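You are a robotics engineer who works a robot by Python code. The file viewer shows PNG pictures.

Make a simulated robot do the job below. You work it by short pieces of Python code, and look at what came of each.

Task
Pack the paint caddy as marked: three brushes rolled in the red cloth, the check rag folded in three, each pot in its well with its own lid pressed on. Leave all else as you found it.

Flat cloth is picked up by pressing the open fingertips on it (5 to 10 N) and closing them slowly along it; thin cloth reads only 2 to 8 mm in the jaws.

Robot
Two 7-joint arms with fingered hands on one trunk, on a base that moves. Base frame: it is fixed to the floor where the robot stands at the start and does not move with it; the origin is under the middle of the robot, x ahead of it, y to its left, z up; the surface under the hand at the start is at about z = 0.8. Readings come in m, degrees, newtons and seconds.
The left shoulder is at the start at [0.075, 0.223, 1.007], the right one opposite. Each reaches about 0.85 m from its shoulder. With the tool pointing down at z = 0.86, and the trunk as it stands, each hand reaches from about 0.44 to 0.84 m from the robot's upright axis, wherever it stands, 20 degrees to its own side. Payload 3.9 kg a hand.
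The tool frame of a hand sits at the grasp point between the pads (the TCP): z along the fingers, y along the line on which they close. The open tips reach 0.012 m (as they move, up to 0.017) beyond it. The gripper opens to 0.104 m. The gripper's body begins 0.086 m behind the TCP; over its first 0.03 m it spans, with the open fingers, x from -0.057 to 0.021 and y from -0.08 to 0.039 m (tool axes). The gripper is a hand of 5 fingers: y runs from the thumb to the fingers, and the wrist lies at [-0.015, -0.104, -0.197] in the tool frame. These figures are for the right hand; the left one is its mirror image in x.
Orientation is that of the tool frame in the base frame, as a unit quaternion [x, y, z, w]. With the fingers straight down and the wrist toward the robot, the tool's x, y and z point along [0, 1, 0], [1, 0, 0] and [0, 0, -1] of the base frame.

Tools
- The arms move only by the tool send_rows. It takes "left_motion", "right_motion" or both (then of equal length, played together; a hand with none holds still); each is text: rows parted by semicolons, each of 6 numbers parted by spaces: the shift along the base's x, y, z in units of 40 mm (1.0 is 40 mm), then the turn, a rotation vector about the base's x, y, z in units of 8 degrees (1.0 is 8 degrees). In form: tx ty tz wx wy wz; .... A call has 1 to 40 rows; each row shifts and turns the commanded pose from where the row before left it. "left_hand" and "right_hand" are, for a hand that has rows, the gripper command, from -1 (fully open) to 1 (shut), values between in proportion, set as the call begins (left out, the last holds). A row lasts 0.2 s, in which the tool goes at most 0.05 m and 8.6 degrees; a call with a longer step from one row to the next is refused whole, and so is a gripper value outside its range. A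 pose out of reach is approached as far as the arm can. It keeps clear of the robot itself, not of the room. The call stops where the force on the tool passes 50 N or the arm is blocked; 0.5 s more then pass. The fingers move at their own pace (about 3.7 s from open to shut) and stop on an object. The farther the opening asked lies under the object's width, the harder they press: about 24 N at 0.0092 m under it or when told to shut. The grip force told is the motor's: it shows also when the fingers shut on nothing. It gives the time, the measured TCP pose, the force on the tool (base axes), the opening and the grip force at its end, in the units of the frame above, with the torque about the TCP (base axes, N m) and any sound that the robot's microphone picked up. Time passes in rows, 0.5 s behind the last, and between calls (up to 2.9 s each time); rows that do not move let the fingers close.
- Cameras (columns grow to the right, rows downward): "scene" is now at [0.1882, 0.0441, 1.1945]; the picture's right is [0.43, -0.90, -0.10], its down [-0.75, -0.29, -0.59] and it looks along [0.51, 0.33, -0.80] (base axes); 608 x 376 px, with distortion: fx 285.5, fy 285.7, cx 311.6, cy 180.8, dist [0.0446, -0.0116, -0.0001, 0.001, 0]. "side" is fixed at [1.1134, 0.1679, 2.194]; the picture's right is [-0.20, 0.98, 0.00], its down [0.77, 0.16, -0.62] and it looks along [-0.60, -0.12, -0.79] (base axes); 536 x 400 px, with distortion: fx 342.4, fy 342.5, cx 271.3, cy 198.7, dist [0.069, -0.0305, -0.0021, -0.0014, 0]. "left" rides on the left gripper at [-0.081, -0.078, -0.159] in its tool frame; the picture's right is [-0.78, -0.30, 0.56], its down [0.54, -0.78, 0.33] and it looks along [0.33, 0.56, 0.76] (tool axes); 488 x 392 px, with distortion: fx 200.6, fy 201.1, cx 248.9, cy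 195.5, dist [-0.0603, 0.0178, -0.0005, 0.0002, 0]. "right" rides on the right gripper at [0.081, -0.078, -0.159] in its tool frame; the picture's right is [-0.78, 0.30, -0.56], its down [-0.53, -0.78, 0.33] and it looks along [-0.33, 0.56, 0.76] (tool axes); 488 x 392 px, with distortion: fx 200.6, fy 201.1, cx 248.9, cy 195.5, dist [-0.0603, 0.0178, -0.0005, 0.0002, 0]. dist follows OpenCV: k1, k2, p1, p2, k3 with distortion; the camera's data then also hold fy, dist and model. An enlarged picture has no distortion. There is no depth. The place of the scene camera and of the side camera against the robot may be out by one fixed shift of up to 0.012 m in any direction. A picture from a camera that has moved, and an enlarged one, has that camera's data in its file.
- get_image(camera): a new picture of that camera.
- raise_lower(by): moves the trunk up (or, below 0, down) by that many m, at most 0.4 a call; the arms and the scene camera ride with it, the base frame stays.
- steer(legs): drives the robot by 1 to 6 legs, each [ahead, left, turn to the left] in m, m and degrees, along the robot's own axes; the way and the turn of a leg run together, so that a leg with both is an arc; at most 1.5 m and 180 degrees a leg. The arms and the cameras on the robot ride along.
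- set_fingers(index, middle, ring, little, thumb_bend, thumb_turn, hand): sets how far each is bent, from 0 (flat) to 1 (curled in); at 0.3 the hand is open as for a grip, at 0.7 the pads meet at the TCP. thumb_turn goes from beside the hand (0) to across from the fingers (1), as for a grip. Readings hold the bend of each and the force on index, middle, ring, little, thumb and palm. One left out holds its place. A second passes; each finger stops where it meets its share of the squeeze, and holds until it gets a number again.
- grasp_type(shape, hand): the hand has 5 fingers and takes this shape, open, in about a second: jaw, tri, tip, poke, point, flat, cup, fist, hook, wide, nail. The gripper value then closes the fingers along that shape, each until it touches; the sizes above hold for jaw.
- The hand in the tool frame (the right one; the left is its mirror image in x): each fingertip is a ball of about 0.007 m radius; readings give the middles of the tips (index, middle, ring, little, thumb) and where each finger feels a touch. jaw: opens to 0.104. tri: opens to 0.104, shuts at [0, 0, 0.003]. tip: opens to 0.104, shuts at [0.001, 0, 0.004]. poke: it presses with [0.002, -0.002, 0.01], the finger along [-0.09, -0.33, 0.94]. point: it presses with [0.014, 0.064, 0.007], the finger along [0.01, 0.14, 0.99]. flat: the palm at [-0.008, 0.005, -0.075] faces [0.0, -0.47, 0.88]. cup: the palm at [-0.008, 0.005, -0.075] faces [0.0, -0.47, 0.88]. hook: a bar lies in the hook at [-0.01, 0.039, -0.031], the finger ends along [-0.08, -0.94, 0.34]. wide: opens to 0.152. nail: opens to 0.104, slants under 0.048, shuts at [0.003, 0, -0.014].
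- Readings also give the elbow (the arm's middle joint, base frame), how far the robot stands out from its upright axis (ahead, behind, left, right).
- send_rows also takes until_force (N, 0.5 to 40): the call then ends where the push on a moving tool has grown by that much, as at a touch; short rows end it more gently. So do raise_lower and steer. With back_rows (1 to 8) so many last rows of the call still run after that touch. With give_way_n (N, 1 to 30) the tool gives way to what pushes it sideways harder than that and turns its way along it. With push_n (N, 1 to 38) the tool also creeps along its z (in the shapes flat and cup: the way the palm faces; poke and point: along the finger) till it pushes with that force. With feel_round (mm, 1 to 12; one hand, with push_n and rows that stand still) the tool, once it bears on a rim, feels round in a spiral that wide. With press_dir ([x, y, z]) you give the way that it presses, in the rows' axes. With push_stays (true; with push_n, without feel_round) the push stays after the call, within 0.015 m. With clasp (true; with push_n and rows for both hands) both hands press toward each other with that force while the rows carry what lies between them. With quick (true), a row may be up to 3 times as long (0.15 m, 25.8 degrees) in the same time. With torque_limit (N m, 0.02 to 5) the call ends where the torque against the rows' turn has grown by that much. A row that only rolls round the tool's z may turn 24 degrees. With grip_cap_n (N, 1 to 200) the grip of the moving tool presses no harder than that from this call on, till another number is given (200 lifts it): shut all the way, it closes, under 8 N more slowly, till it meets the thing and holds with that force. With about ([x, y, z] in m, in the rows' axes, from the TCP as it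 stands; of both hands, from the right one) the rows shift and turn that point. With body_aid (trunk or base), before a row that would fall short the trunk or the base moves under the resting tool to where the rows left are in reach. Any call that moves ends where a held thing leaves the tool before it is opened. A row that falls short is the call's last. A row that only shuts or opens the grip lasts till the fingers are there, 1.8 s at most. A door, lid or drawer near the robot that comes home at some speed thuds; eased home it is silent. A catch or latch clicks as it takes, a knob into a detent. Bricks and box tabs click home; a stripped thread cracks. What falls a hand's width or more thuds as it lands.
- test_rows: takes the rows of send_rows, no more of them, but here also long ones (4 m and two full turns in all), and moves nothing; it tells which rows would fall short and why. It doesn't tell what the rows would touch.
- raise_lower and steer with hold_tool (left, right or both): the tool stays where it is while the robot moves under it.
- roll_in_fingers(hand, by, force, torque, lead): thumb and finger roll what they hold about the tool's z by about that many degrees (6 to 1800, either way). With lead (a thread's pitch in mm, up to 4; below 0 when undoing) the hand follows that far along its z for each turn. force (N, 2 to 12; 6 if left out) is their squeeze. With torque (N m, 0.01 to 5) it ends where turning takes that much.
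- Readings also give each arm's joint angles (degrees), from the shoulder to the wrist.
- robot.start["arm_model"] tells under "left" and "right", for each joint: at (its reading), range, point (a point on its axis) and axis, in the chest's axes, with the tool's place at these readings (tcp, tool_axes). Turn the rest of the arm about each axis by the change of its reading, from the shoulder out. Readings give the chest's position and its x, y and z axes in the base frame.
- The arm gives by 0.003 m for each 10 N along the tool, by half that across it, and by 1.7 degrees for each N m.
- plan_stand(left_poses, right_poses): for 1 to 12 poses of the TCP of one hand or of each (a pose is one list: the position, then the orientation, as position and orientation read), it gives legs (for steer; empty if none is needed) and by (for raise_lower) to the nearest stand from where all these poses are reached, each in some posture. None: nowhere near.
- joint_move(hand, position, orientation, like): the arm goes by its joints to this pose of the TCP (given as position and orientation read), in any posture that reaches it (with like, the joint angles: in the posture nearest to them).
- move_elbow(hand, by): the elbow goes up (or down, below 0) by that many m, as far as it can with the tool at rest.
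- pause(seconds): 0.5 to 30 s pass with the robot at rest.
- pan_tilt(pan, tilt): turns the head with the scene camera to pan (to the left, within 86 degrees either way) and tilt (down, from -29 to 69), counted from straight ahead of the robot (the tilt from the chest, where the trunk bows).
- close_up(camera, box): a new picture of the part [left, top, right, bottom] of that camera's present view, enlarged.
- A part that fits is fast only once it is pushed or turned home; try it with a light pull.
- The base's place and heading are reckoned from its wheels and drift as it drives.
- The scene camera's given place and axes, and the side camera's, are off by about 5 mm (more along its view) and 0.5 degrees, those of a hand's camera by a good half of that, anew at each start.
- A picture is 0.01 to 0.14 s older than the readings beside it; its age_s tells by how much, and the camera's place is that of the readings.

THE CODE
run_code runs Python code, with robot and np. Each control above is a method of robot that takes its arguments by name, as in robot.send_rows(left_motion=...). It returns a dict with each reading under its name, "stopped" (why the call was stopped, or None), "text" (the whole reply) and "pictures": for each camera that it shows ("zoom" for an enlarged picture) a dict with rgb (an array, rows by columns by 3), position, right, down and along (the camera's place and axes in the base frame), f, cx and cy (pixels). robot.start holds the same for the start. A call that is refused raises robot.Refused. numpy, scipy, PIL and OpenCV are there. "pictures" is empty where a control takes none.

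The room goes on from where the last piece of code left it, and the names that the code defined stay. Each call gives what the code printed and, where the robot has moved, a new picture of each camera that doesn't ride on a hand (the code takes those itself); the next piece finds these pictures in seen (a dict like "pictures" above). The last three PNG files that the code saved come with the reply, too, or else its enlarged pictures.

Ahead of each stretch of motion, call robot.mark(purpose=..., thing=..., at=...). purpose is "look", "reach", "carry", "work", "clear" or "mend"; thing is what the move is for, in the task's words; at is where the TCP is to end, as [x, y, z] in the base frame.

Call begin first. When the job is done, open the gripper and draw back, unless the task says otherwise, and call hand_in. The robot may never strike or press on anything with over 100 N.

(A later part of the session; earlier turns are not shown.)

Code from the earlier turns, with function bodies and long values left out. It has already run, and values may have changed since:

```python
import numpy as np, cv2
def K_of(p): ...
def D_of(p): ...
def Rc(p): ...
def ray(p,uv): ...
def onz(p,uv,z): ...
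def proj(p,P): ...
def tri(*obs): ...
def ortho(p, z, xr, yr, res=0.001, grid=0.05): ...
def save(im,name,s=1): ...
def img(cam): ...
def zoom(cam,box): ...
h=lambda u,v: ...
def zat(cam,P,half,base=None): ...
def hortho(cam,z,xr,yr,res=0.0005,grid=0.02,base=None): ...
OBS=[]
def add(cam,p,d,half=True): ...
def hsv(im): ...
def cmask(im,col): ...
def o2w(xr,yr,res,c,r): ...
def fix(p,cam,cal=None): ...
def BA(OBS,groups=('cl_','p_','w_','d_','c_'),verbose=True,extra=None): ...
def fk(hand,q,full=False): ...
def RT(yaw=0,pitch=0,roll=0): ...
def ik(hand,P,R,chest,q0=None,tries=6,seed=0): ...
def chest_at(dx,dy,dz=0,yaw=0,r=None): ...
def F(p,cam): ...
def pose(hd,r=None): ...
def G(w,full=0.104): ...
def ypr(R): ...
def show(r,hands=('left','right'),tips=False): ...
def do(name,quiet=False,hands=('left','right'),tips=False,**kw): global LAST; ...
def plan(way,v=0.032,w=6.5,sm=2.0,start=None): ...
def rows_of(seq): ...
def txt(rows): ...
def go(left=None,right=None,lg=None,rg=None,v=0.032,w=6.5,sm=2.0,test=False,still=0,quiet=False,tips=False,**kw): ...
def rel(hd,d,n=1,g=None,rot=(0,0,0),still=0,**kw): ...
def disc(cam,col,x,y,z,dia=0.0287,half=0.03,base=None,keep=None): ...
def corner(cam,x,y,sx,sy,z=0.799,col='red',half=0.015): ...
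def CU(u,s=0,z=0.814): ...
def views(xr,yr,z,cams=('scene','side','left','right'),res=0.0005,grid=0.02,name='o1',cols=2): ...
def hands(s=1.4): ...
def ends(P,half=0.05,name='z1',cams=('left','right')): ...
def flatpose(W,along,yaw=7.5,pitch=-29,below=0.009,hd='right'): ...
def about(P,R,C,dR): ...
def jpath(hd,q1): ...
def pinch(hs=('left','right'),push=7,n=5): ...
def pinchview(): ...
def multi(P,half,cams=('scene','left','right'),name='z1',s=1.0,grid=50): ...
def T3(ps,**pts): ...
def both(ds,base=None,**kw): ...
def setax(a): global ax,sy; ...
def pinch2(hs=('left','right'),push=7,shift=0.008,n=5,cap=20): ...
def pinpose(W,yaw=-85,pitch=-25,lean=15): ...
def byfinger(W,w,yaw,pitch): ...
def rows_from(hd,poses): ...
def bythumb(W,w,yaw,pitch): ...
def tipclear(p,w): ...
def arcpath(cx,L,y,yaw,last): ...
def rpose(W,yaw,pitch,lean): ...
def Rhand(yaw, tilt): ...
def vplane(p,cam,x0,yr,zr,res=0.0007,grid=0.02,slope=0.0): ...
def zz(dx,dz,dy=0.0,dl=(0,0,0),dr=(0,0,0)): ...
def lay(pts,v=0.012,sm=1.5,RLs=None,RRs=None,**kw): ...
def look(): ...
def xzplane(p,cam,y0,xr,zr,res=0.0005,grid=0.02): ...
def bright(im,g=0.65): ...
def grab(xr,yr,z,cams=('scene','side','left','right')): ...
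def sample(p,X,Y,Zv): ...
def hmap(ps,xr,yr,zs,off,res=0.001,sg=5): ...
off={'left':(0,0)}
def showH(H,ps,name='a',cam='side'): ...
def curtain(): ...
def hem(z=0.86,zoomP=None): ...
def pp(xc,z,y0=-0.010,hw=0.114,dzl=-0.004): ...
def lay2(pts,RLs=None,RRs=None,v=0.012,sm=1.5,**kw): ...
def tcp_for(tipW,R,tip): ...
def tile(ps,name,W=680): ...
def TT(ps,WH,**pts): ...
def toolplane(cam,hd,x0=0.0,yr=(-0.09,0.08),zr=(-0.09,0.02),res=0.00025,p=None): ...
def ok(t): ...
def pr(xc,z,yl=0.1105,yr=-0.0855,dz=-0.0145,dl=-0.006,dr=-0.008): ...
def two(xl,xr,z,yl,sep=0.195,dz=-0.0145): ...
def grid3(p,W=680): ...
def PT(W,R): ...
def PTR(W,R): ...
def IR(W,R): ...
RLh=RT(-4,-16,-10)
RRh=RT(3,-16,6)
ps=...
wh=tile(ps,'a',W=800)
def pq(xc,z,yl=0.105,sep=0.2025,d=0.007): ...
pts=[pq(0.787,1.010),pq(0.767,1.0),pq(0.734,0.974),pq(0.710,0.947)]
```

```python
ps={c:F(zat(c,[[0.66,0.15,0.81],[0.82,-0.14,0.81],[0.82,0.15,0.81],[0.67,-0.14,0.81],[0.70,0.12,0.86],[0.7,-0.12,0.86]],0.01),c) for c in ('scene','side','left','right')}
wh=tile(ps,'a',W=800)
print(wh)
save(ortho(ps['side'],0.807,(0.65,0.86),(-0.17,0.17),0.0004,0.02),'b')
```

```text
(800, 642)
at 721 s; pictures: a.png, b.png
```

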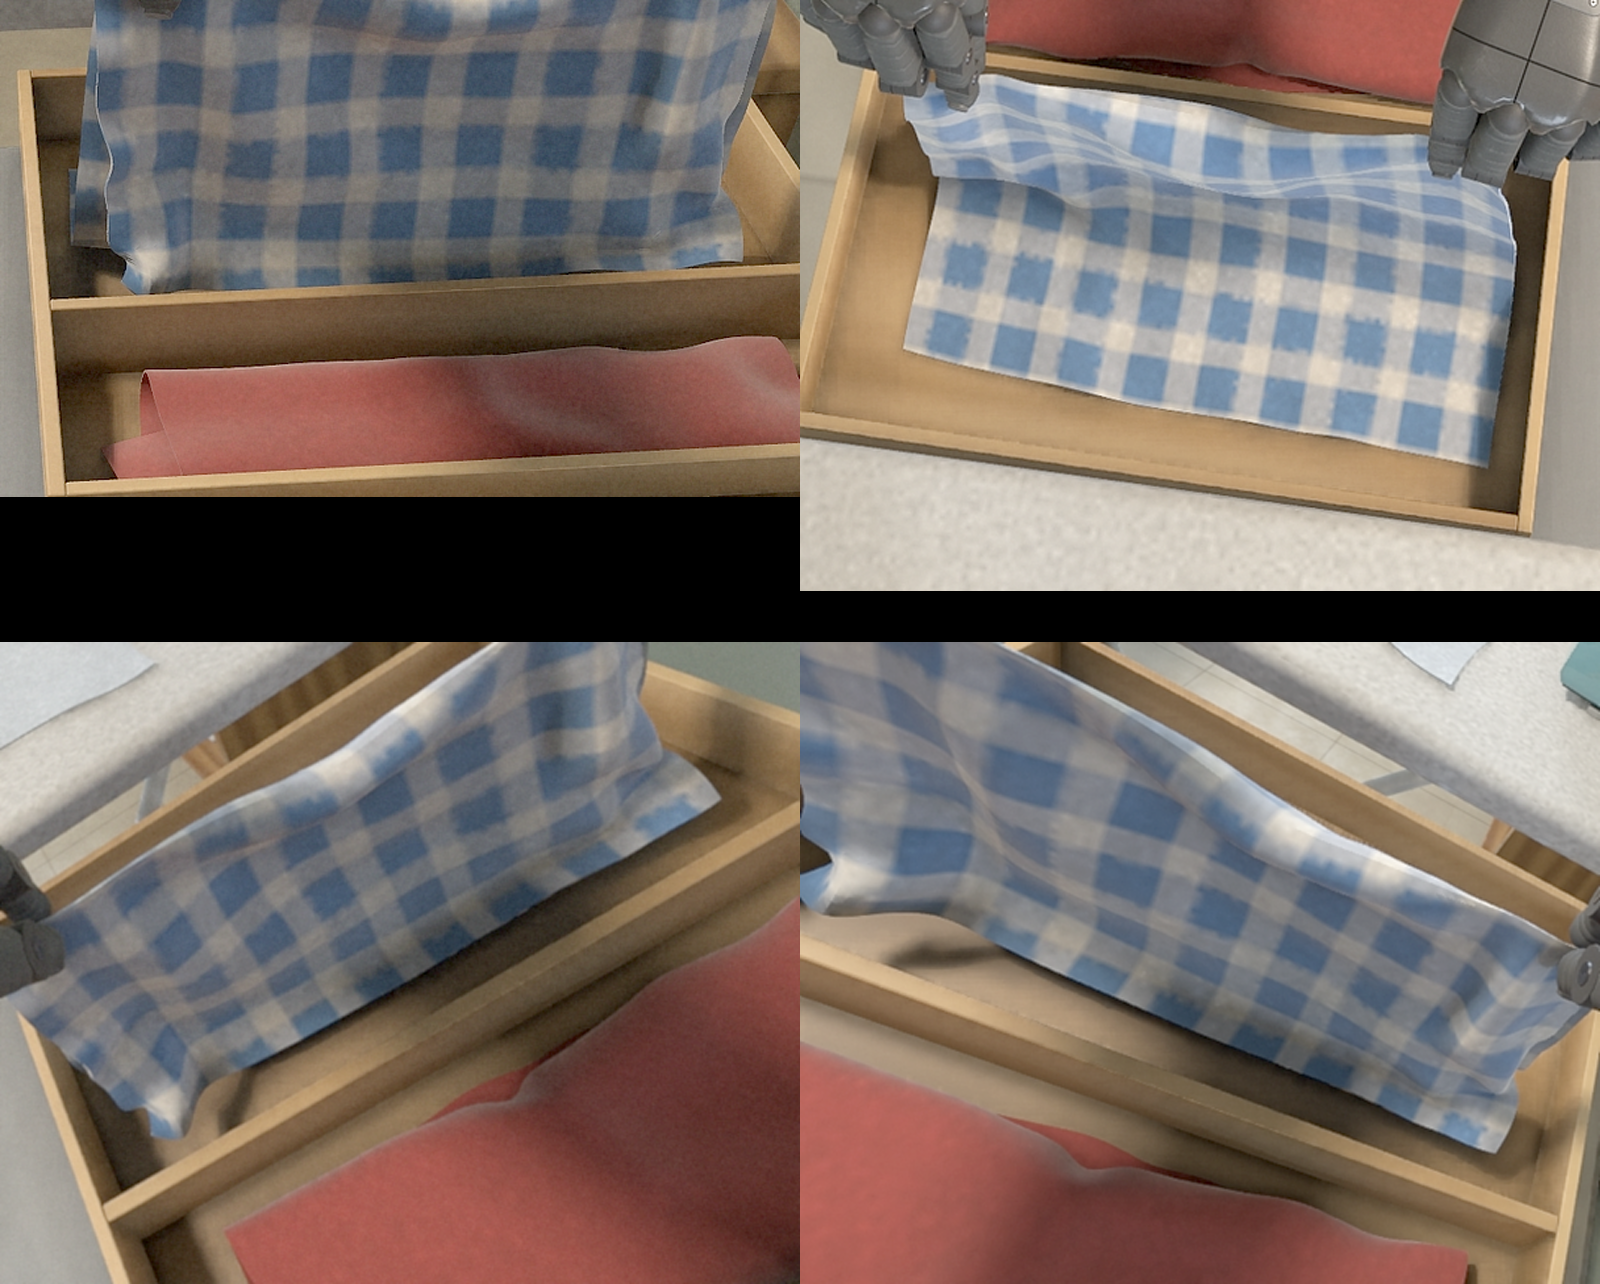

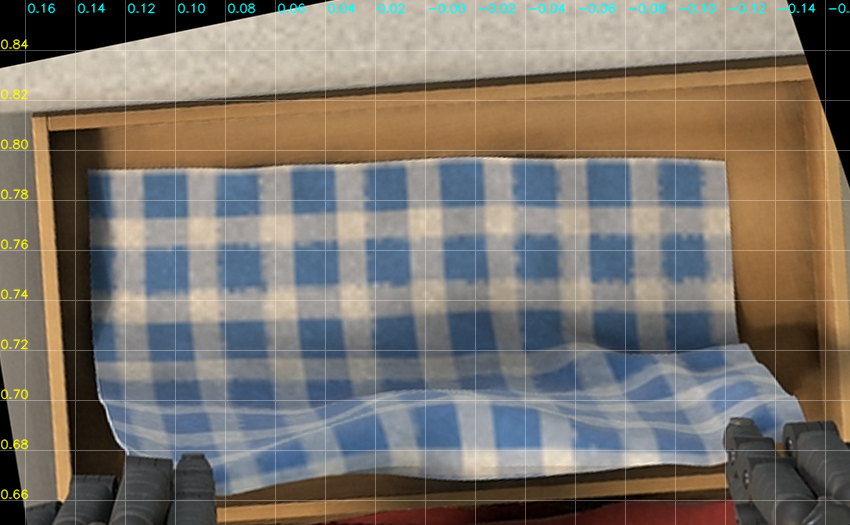

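```python
TT(ps,wh,footR=[(742,259),(720,799),(1495,1153)],footL=[(135,293),(180,1139)],divL=[(50,303),(105,1210)],L1near=[(70,244),(1503,345)])
```

```text
footR (array([ 0.6981, -0.1279,  0.8241]), [0.0004, 0.0006, 0.0006])
footL (array([0.6738, 0.1103, 0.8272]), [0.0021, 0.0021])
divL (array([0.6597, 0.1441, 0.8352]), [0.0004, 0.0004])
L1near (array([0.7408, 0.1351, 0.7996]), [0.0027, 0.0027])
at 721 s; pictures: none, as the robot has not moved
```

```python
pts=[pq(0.699,0.925,d=0.006),pq(0.698,0.908,d=0.005),pq(0.714,0.895,d=0.005),pq(0.741,0.883,d=0.0045),pq(0.767,0.863,d=0.0045),pq(0.784,0.844,d=0.0045)]
robot.mark(purpose='work',thing='check rag',at=list(pts[-1][0]))
lay2(pts,[RLh]*6,[RRh]*6,v=0.009,sm=1.2)
ps={c:F(zat(c,[[0.66,0.15,0.81],[0.82,-0.14,0.81],[0.82,0.15,0.81],[0.67,-0.14,0.81],[0.70,0.12,0.86],[0.7,-0.12,0.86]],0.01),c) for c in ('scene','side','left','right')}
wh=tile(ps,'a',W=800)
```

```text
t 725.4 stopped: None | base [0.0268, 0.1315, 0.0] chest z 1.0128
  left [0.7791 0.1055 0.8439] [ -4.1 -16.  -10.3] F [-0.1, 0.4, 0.3] open 0.0 grip 14.3 ff [0.0, 0.1, 0.0, 0.0, 0.0, 0.0] q [111, 10, -104, 65, 56, -44, 73]
  right [ 0.7889 -0.0973  0.8441] [  3.1 -15.9   5.7] F [-0.3, 0.0, 0.1] open 0.0 grip 13.8 ff [0.0, 0.0, 0.0, 0.0, 0.0, 0.0] q [121, 36, -121, 73, 72, -29, 54]
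  note: ["left joints allow a turn about the tool's z of: [20.0, -60.0]", "right joints allow a turn about the tool's z of: [90.0, 0.0]"]
at 725 s; pictures: scene, side, a.png
```

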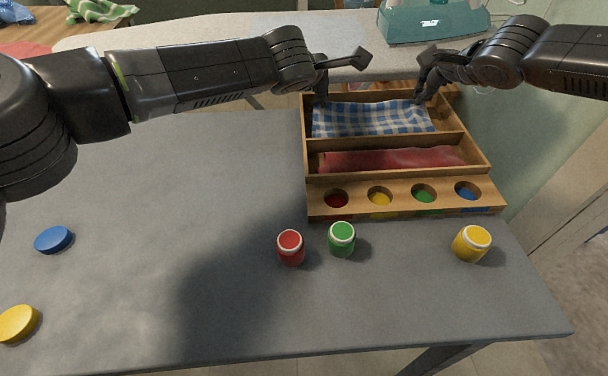

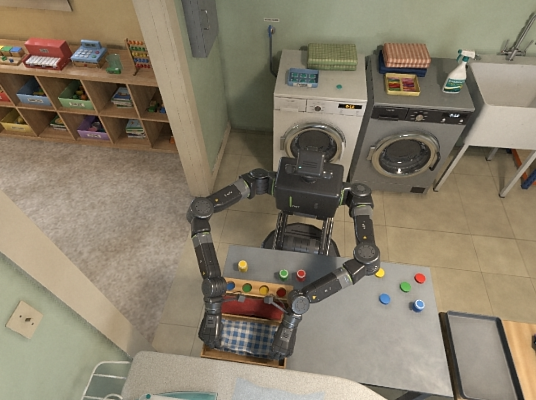

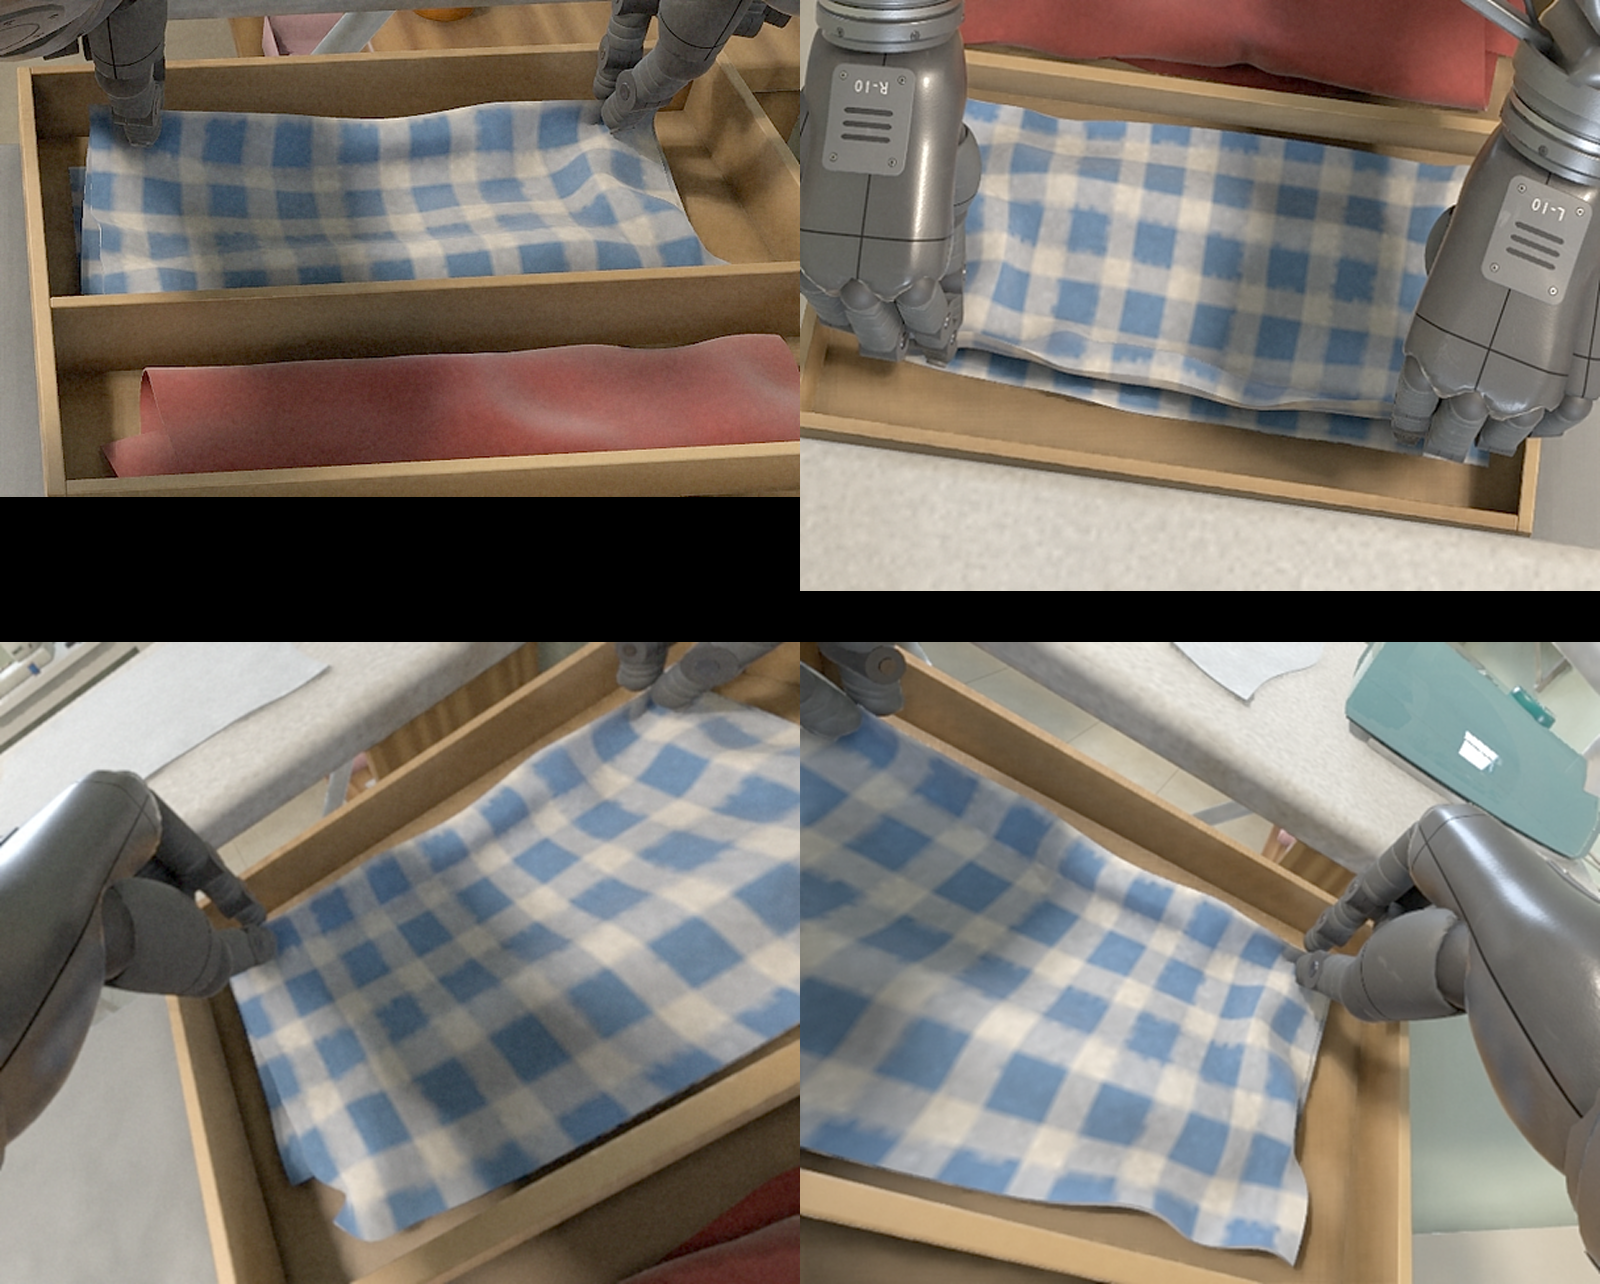

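```python
pts=[pq(0.791,0.834,d=0.0045),pq(0.7945,0.824,d=0.0045)]
robot.mark(purpose='work',thing='check rag',at=list(pts[-1][0]))
r=lay2(pts,[RLh]*2,[RRh]*2,v=0.006,sm=1.0,until_force=2.0,tips=True)
ps={c:F(zat(c,[[0.66,0.15,0.81],[0.82,-0.14,0.81],[0.82,0.15,0.81],[0.67,-0.14,0.81],[0.70,0.12,0.86],[0.7,-0.12,0.86]],0.01),c) for c in ('scene','side','left','right')}
wh=tile(ps,'a',W=800)
```

```text
t 727.1 stopped: None | base [0.0268, 0.1315, 0.0] chest z 1.0129
  left [0.7894 0.105  0.8247] [ -4.2 -15.9  -9.7] F [0.1, 0.6, 1.8] open 0.0 grip 13.1 ff [0.0, 0.0, 0.0, 0.1, 0.1, 0.0] q [108, 8, -104, 60, 56, -43, 72]
    tips [[-0.0013, 0.0053, 0.0054], [0.0075, -0.0022, -0.0589], [0.0252, -0.0056, -0.0658], [0.0371, -0.0059, -0.0697], [-0.0003, -0.0085, 0.0047]] [0.67, 1.0, 1.0, 1.0, 0.7, 1.0]
  right [ 0.7989 -0.0975  0.8245] [  2.9 -16.    6.3] F [-0.4, 0.1, 0.8] open 0.0 grip 13.8 ff [0.1, 0.0, 0.1, 0.0, 0.1, 0.1] q [117, 35, -120, 69, 73, -27, 52]
    tips [[0.0021, 0.0055, 0.0045], [-0.0097, -0.0018, -0.0589], [-0.0254, -0.0044, -0.0654], [-0.0372, -0.0059, -0.0695], [0.0, -0.0089, 0.0045]] [0.67, 1.0, 1.0, 1.0, 0.7, 1.0]
  note: ["left joints allow a turn about the tool's z of: [20.0, -60.0]", "right joints allow a turn about the tool's z of: [90.0, 0.0]"]
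at 727 s; pictures: scene, side, a.png
```

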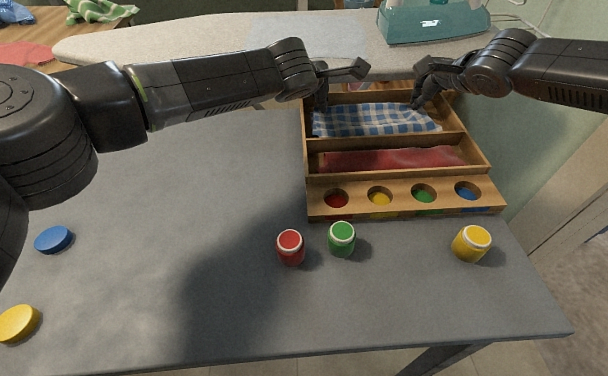

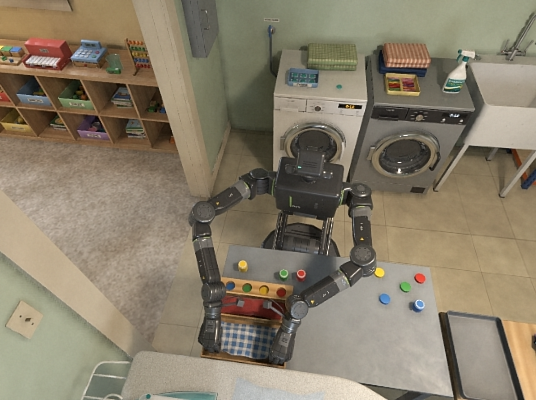

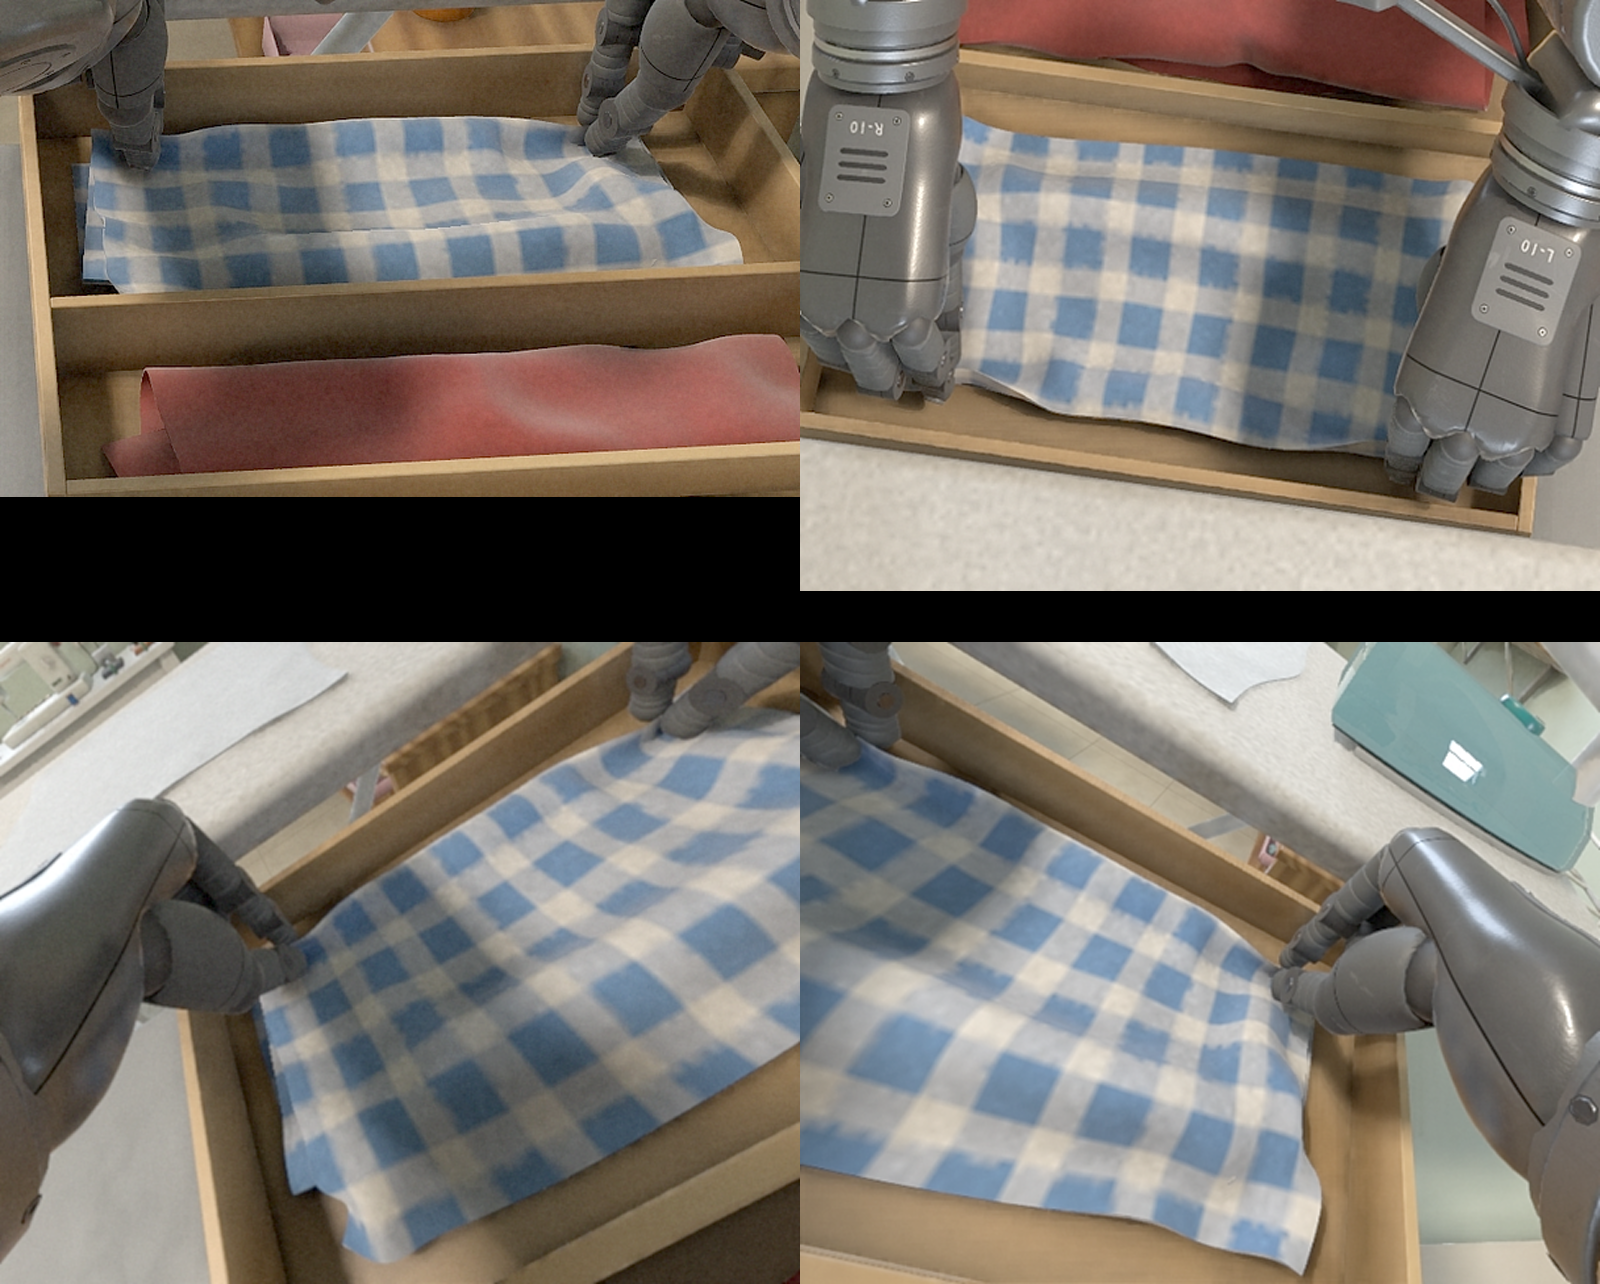

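```python
pl0,_=pose('left'); pr0,_=pose('right')
robot.mark(purpose='clear',thing='check rag',at=list(pl0+[-0.01,0,0.07]))
r=go(left=[(pl0+[-0.002,0,0.003],RLh)],right=[(pr0+[-0.001,0,0.002],RRh)],lg=G(0.013),rg=G(0.013),v=0.001,still=2,tips=True)
r=go(left=[(pl0+[-0.003,0,0.03],RLh),(pl0+[-0.012,0,0.07],RLh)],right=[(pr0+[-0.002,0,0.03],RRh),(pr0+[-0.012,0,0.07],RRh)],v=0.012,still=1)
ps={c:F(zat(c,[[0.66,0.15,0.81],[0.82,-0.14,0.81],[0.82,0.15,0.81],[0.67,-0.14,0.81],[0.70,0.12,0.86],[0.7,-0.12,0.86]],0.01),c) for c in ('scene','side','left','right')}
wh=tile(ps,'a',W=800)
```

```text
t 729.4 stopped: None | base [0.0269, 0.1315, 0.0] chest z 1.0128
  left [0.7876 0.1056 0.8273] [ -3.7 -15.8 -10.1] F [0.0, 0.2, -0.1] open 0.0136 grip 0.1 ff [0.0, 0.1, 0.0, 0.0, 0.0, 0.0] q [109, 9, -104, 61, 56, -43, 73]
    tips [[-0.0005, 0.0142, 0.0036], [0.0087, -0.0038, -0.0476], [0.0243, -0.0083, -0.0563], [0.036, -0.0076, -0.062], [0.0003, -0.0154, 0.0028]] [0.64, 0.93, 0.95, 0.96, 0.64, 1.0]
  right [ 0.7979 -0.0976  0.8262] [  3.1 -16.2   5.9] F [-0.4, 0.2, 0.2] open 0.0146 grip 0.0 ff [0.0, 0.1, 0.0, 0.1, 0.0, 0.0] q [118, 35, -120, 70, 71, -27, 54]
    tips [[0.001, 0.0138, 0.0032], [-0.0093, -0.0037, -0.0468], [-0.0255, -0.0072, -0.0549], [-0.0362, -0.008, -0.0618], [0.0002, -0.014, 0.0028]] [0.64, 0.93, 0.95, 0.96, 0.65, 1.0]
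  note: ["left joints allow a turn about the tool's z of: [20.0, -60.0]", "right joints allow a turn about the tool's z of: [90.0, 0.0]"]
t 731.4 stopped: None | base [0.0268, 0.1315, 0.0] chest z 1.0136
  left [0.7777 0.1042 0.8941] [ -4.2 -16.2 -10.1] F [-0.1, 0.4, 0.1] open 0.0136 grip 0.0 ff [0.0, 0.0, 0.1, 0.0, 0.0, 0.0] q [115, 10, -102, 64, 61, -48, 69]
  right [ 0.7863 -0.0976  0.8944] [  3.1 -15.7   5.9] F [-0.3, 0.0, 0.1] open 0.0146 grip 0.0 ff [0.0, 0.0, 0.0, 0.1, 0.0, 0.0] q [125, 37, -118, 73, 80, -34, 46]
  note: ["left joints allow a turn about the tool's z of: [30.0, -60.0]", "right joints allow a turn about the tool's z of: [90.0, -10.0]"]
at 731 s; pictures: scene, side, a.png
```

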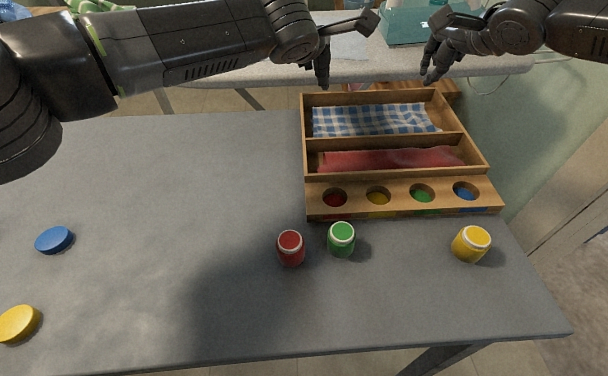

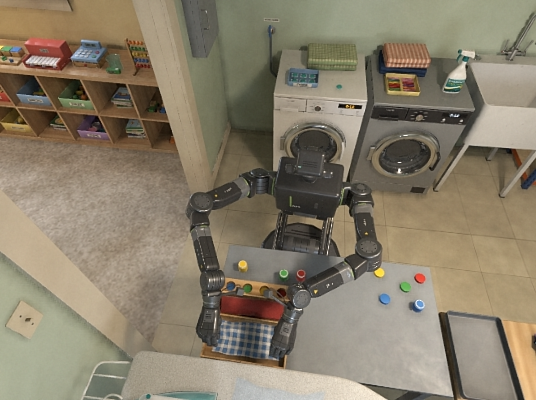

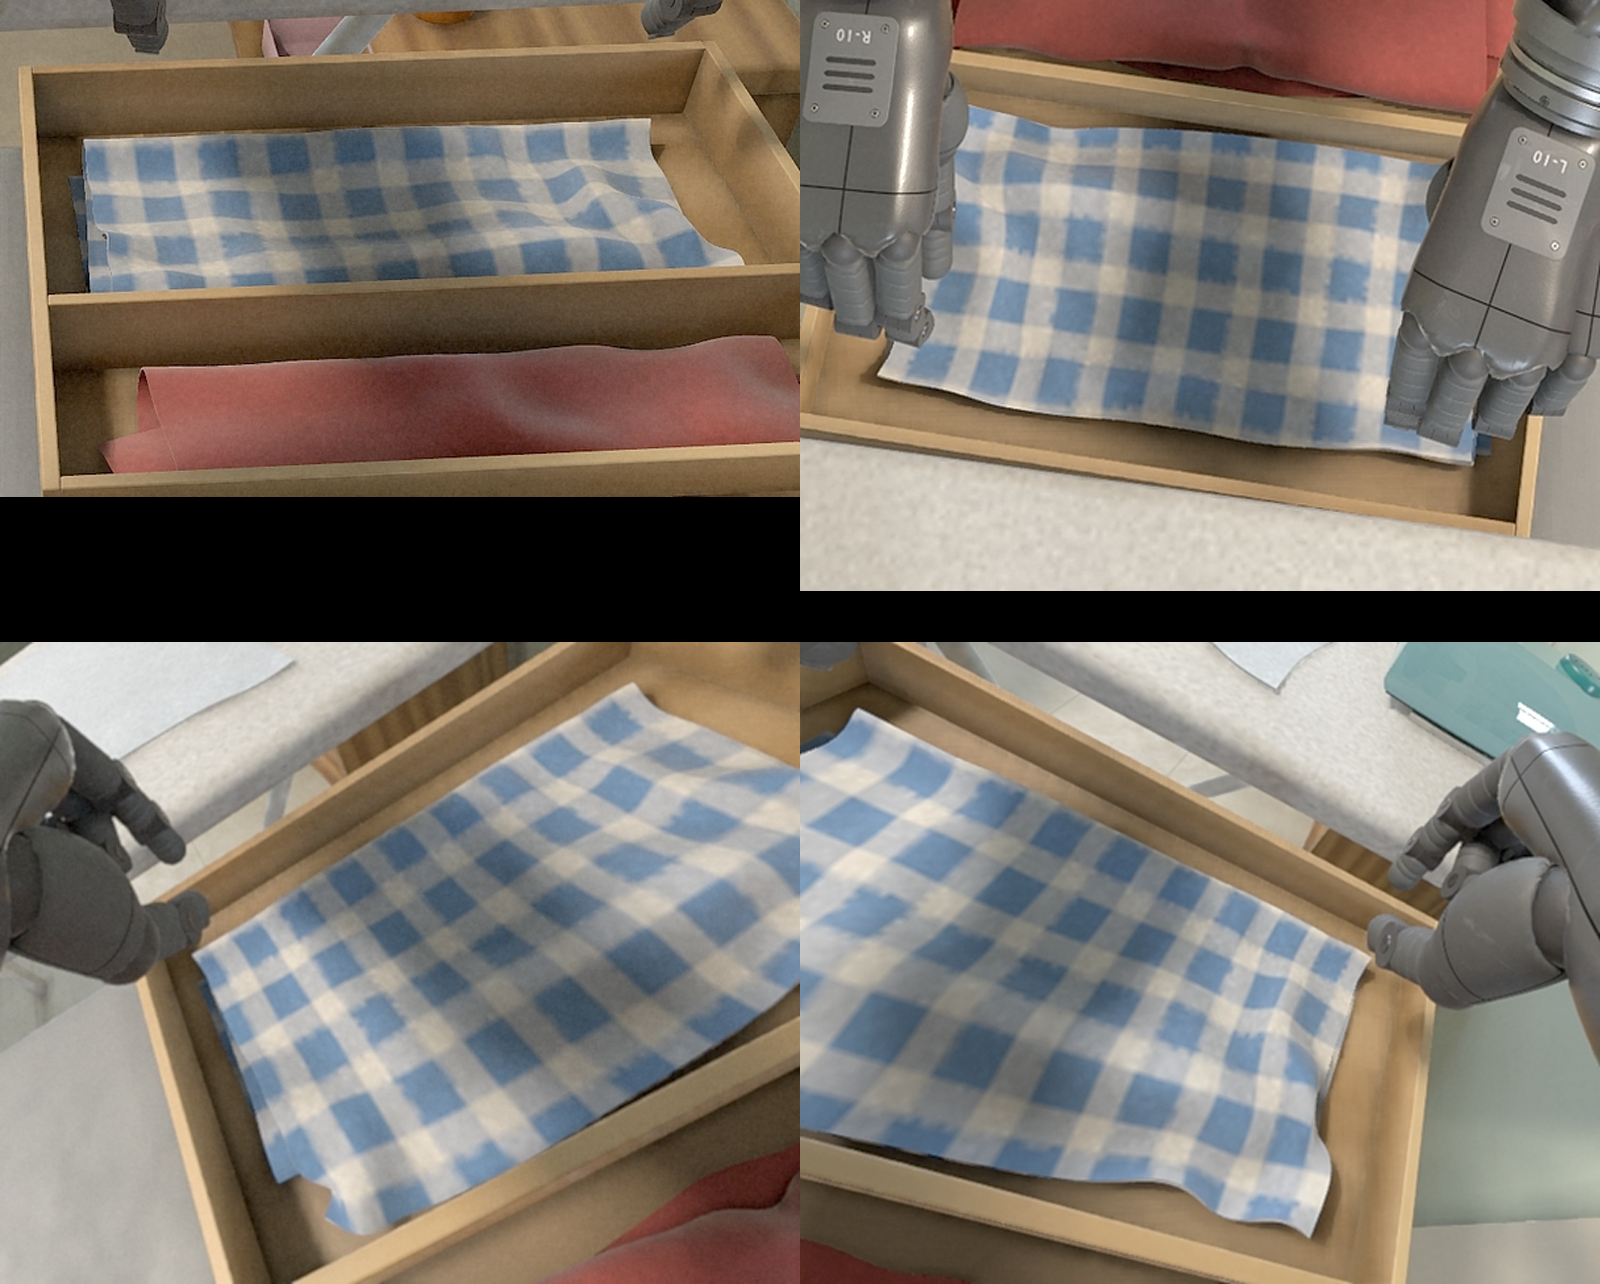

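```python
TT(ps,wh,f2L=[(84,140),(1472,460),(192,955),(857,708)],f2R=[(650,118),(877,375),(634,683),(1371,960)],hemL=[(69,177),(1491,455),(199,982)],f1L=[(279,1184),(83,286)],e3R=[(1312,1238),(745,266)])
ims=[ortho(ps[c],0.818,(0.65,0.85),(-0.17,0.17),0.0005,0.02) for c in ('scene','side','left','right')]
save(np.vstack([np.hstack(ims[:2]),np.hstack(ims[2:])]),'o1')
ps2=grab((0.68,0.80),(-0.11,0.12),0.82)
X,Y,H,S=hmap(ps2,(0.675,0.805),(-0.125,0.135),list(np.arange(0.804,0.85,0.001)),off,sg=5); showH(H,ps2,'a',cam='side')
print(off)
```

```text
f2L (array([0.7923, 0.131 , 0.8175]), [0.0011, 0.0026, 0.001, 0.001])
f2R (array([ 0.8095, -0.1245,  0.8146]), [0.002, 0.0012, 0.0007, 0.0012])
hemL (array([0.7857, 0.1372, 0.8019]), [0.0013, 0.0017, 0.0005])
f1L (array([0.692 , 0.1299, 0.8156]), [0.0027, 0.0027])
e3R (array([ 0.6892, -0.126 ,  0.8286]), [0.0015, 0.0015])
{'left': (0, 0), 'side': (np.float64(0.003000000000000013), np.float64(-0.0029999999999999923)), 'right': (np.float64(0.0010000000000000113), np.float64(-0.0019999999999999914)), 'scene': (-0.003, 0.0)}
at 731 s; pictures: o1.png, a.png
```

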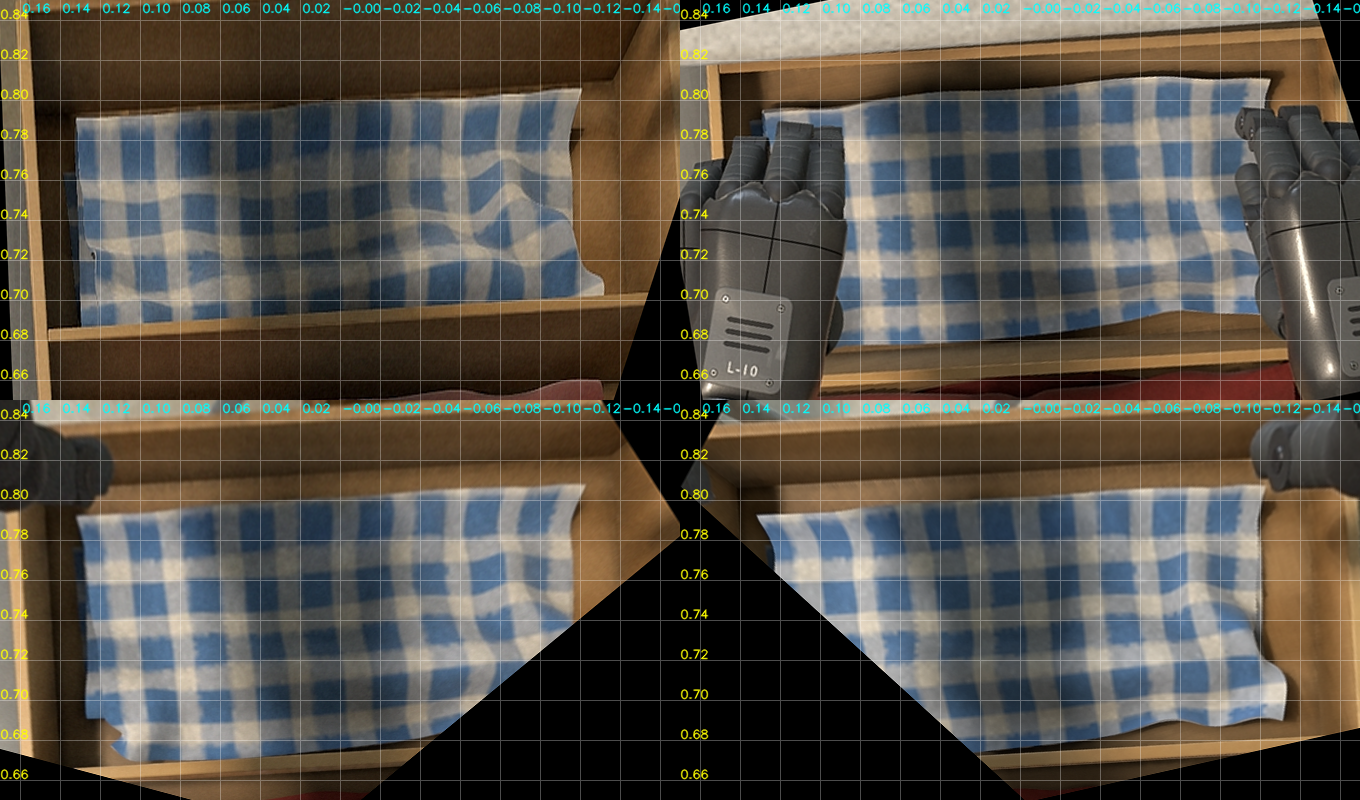

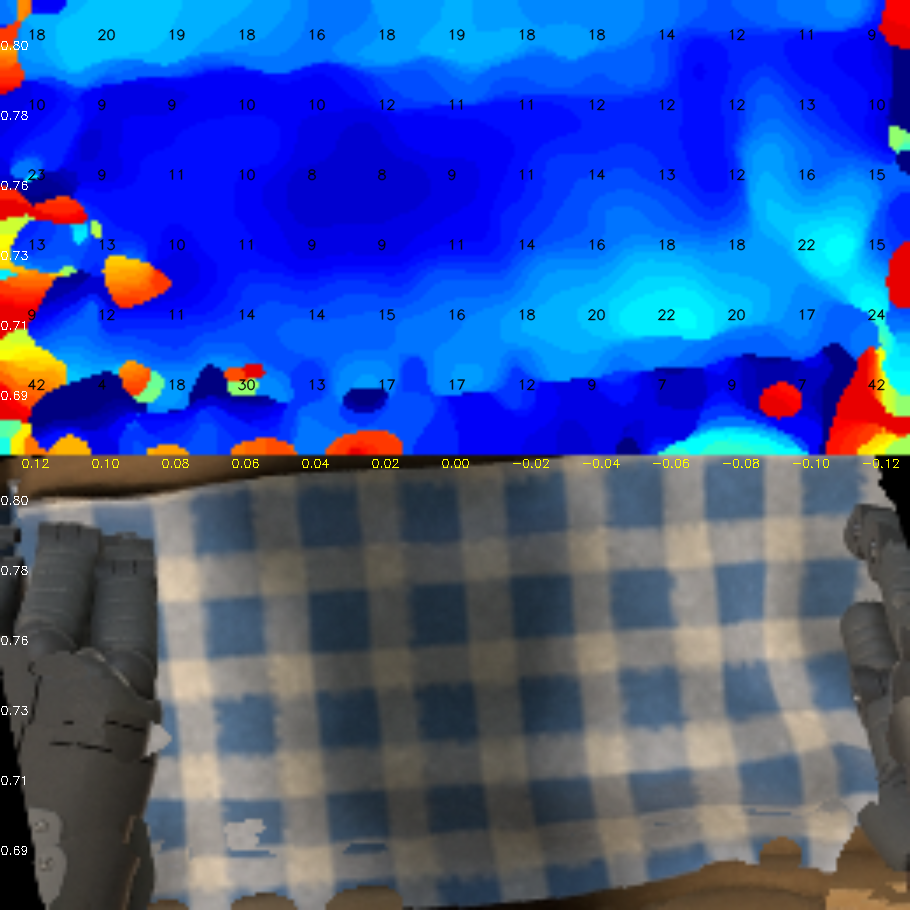

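```python
z1=zat('scene',[[0.445,0.16,0.82],[0.459,0.0865,0.82],[0.534,0.095,0.82]],0.035); save(bright(z1['rgb']),'a',2)
z2=zat('side',[[0.35,0.495,0.81],[0.479,0.643,0.82],[0.345,0.665,0.81],[0.47,0.516,0.81]],0.035); save(z2['rgb'],'b',2)
z3=zat('scene',[[0.452,-0.098,0.82],[0.549,-0.118,0.82],[0.544,-0.047,0.82]],0.035); save(bright(z3['rgb']),'c',2)
print(len(OBS))
```

```text
59
at 731 s; pictures: a.png, b.png, c.png
```

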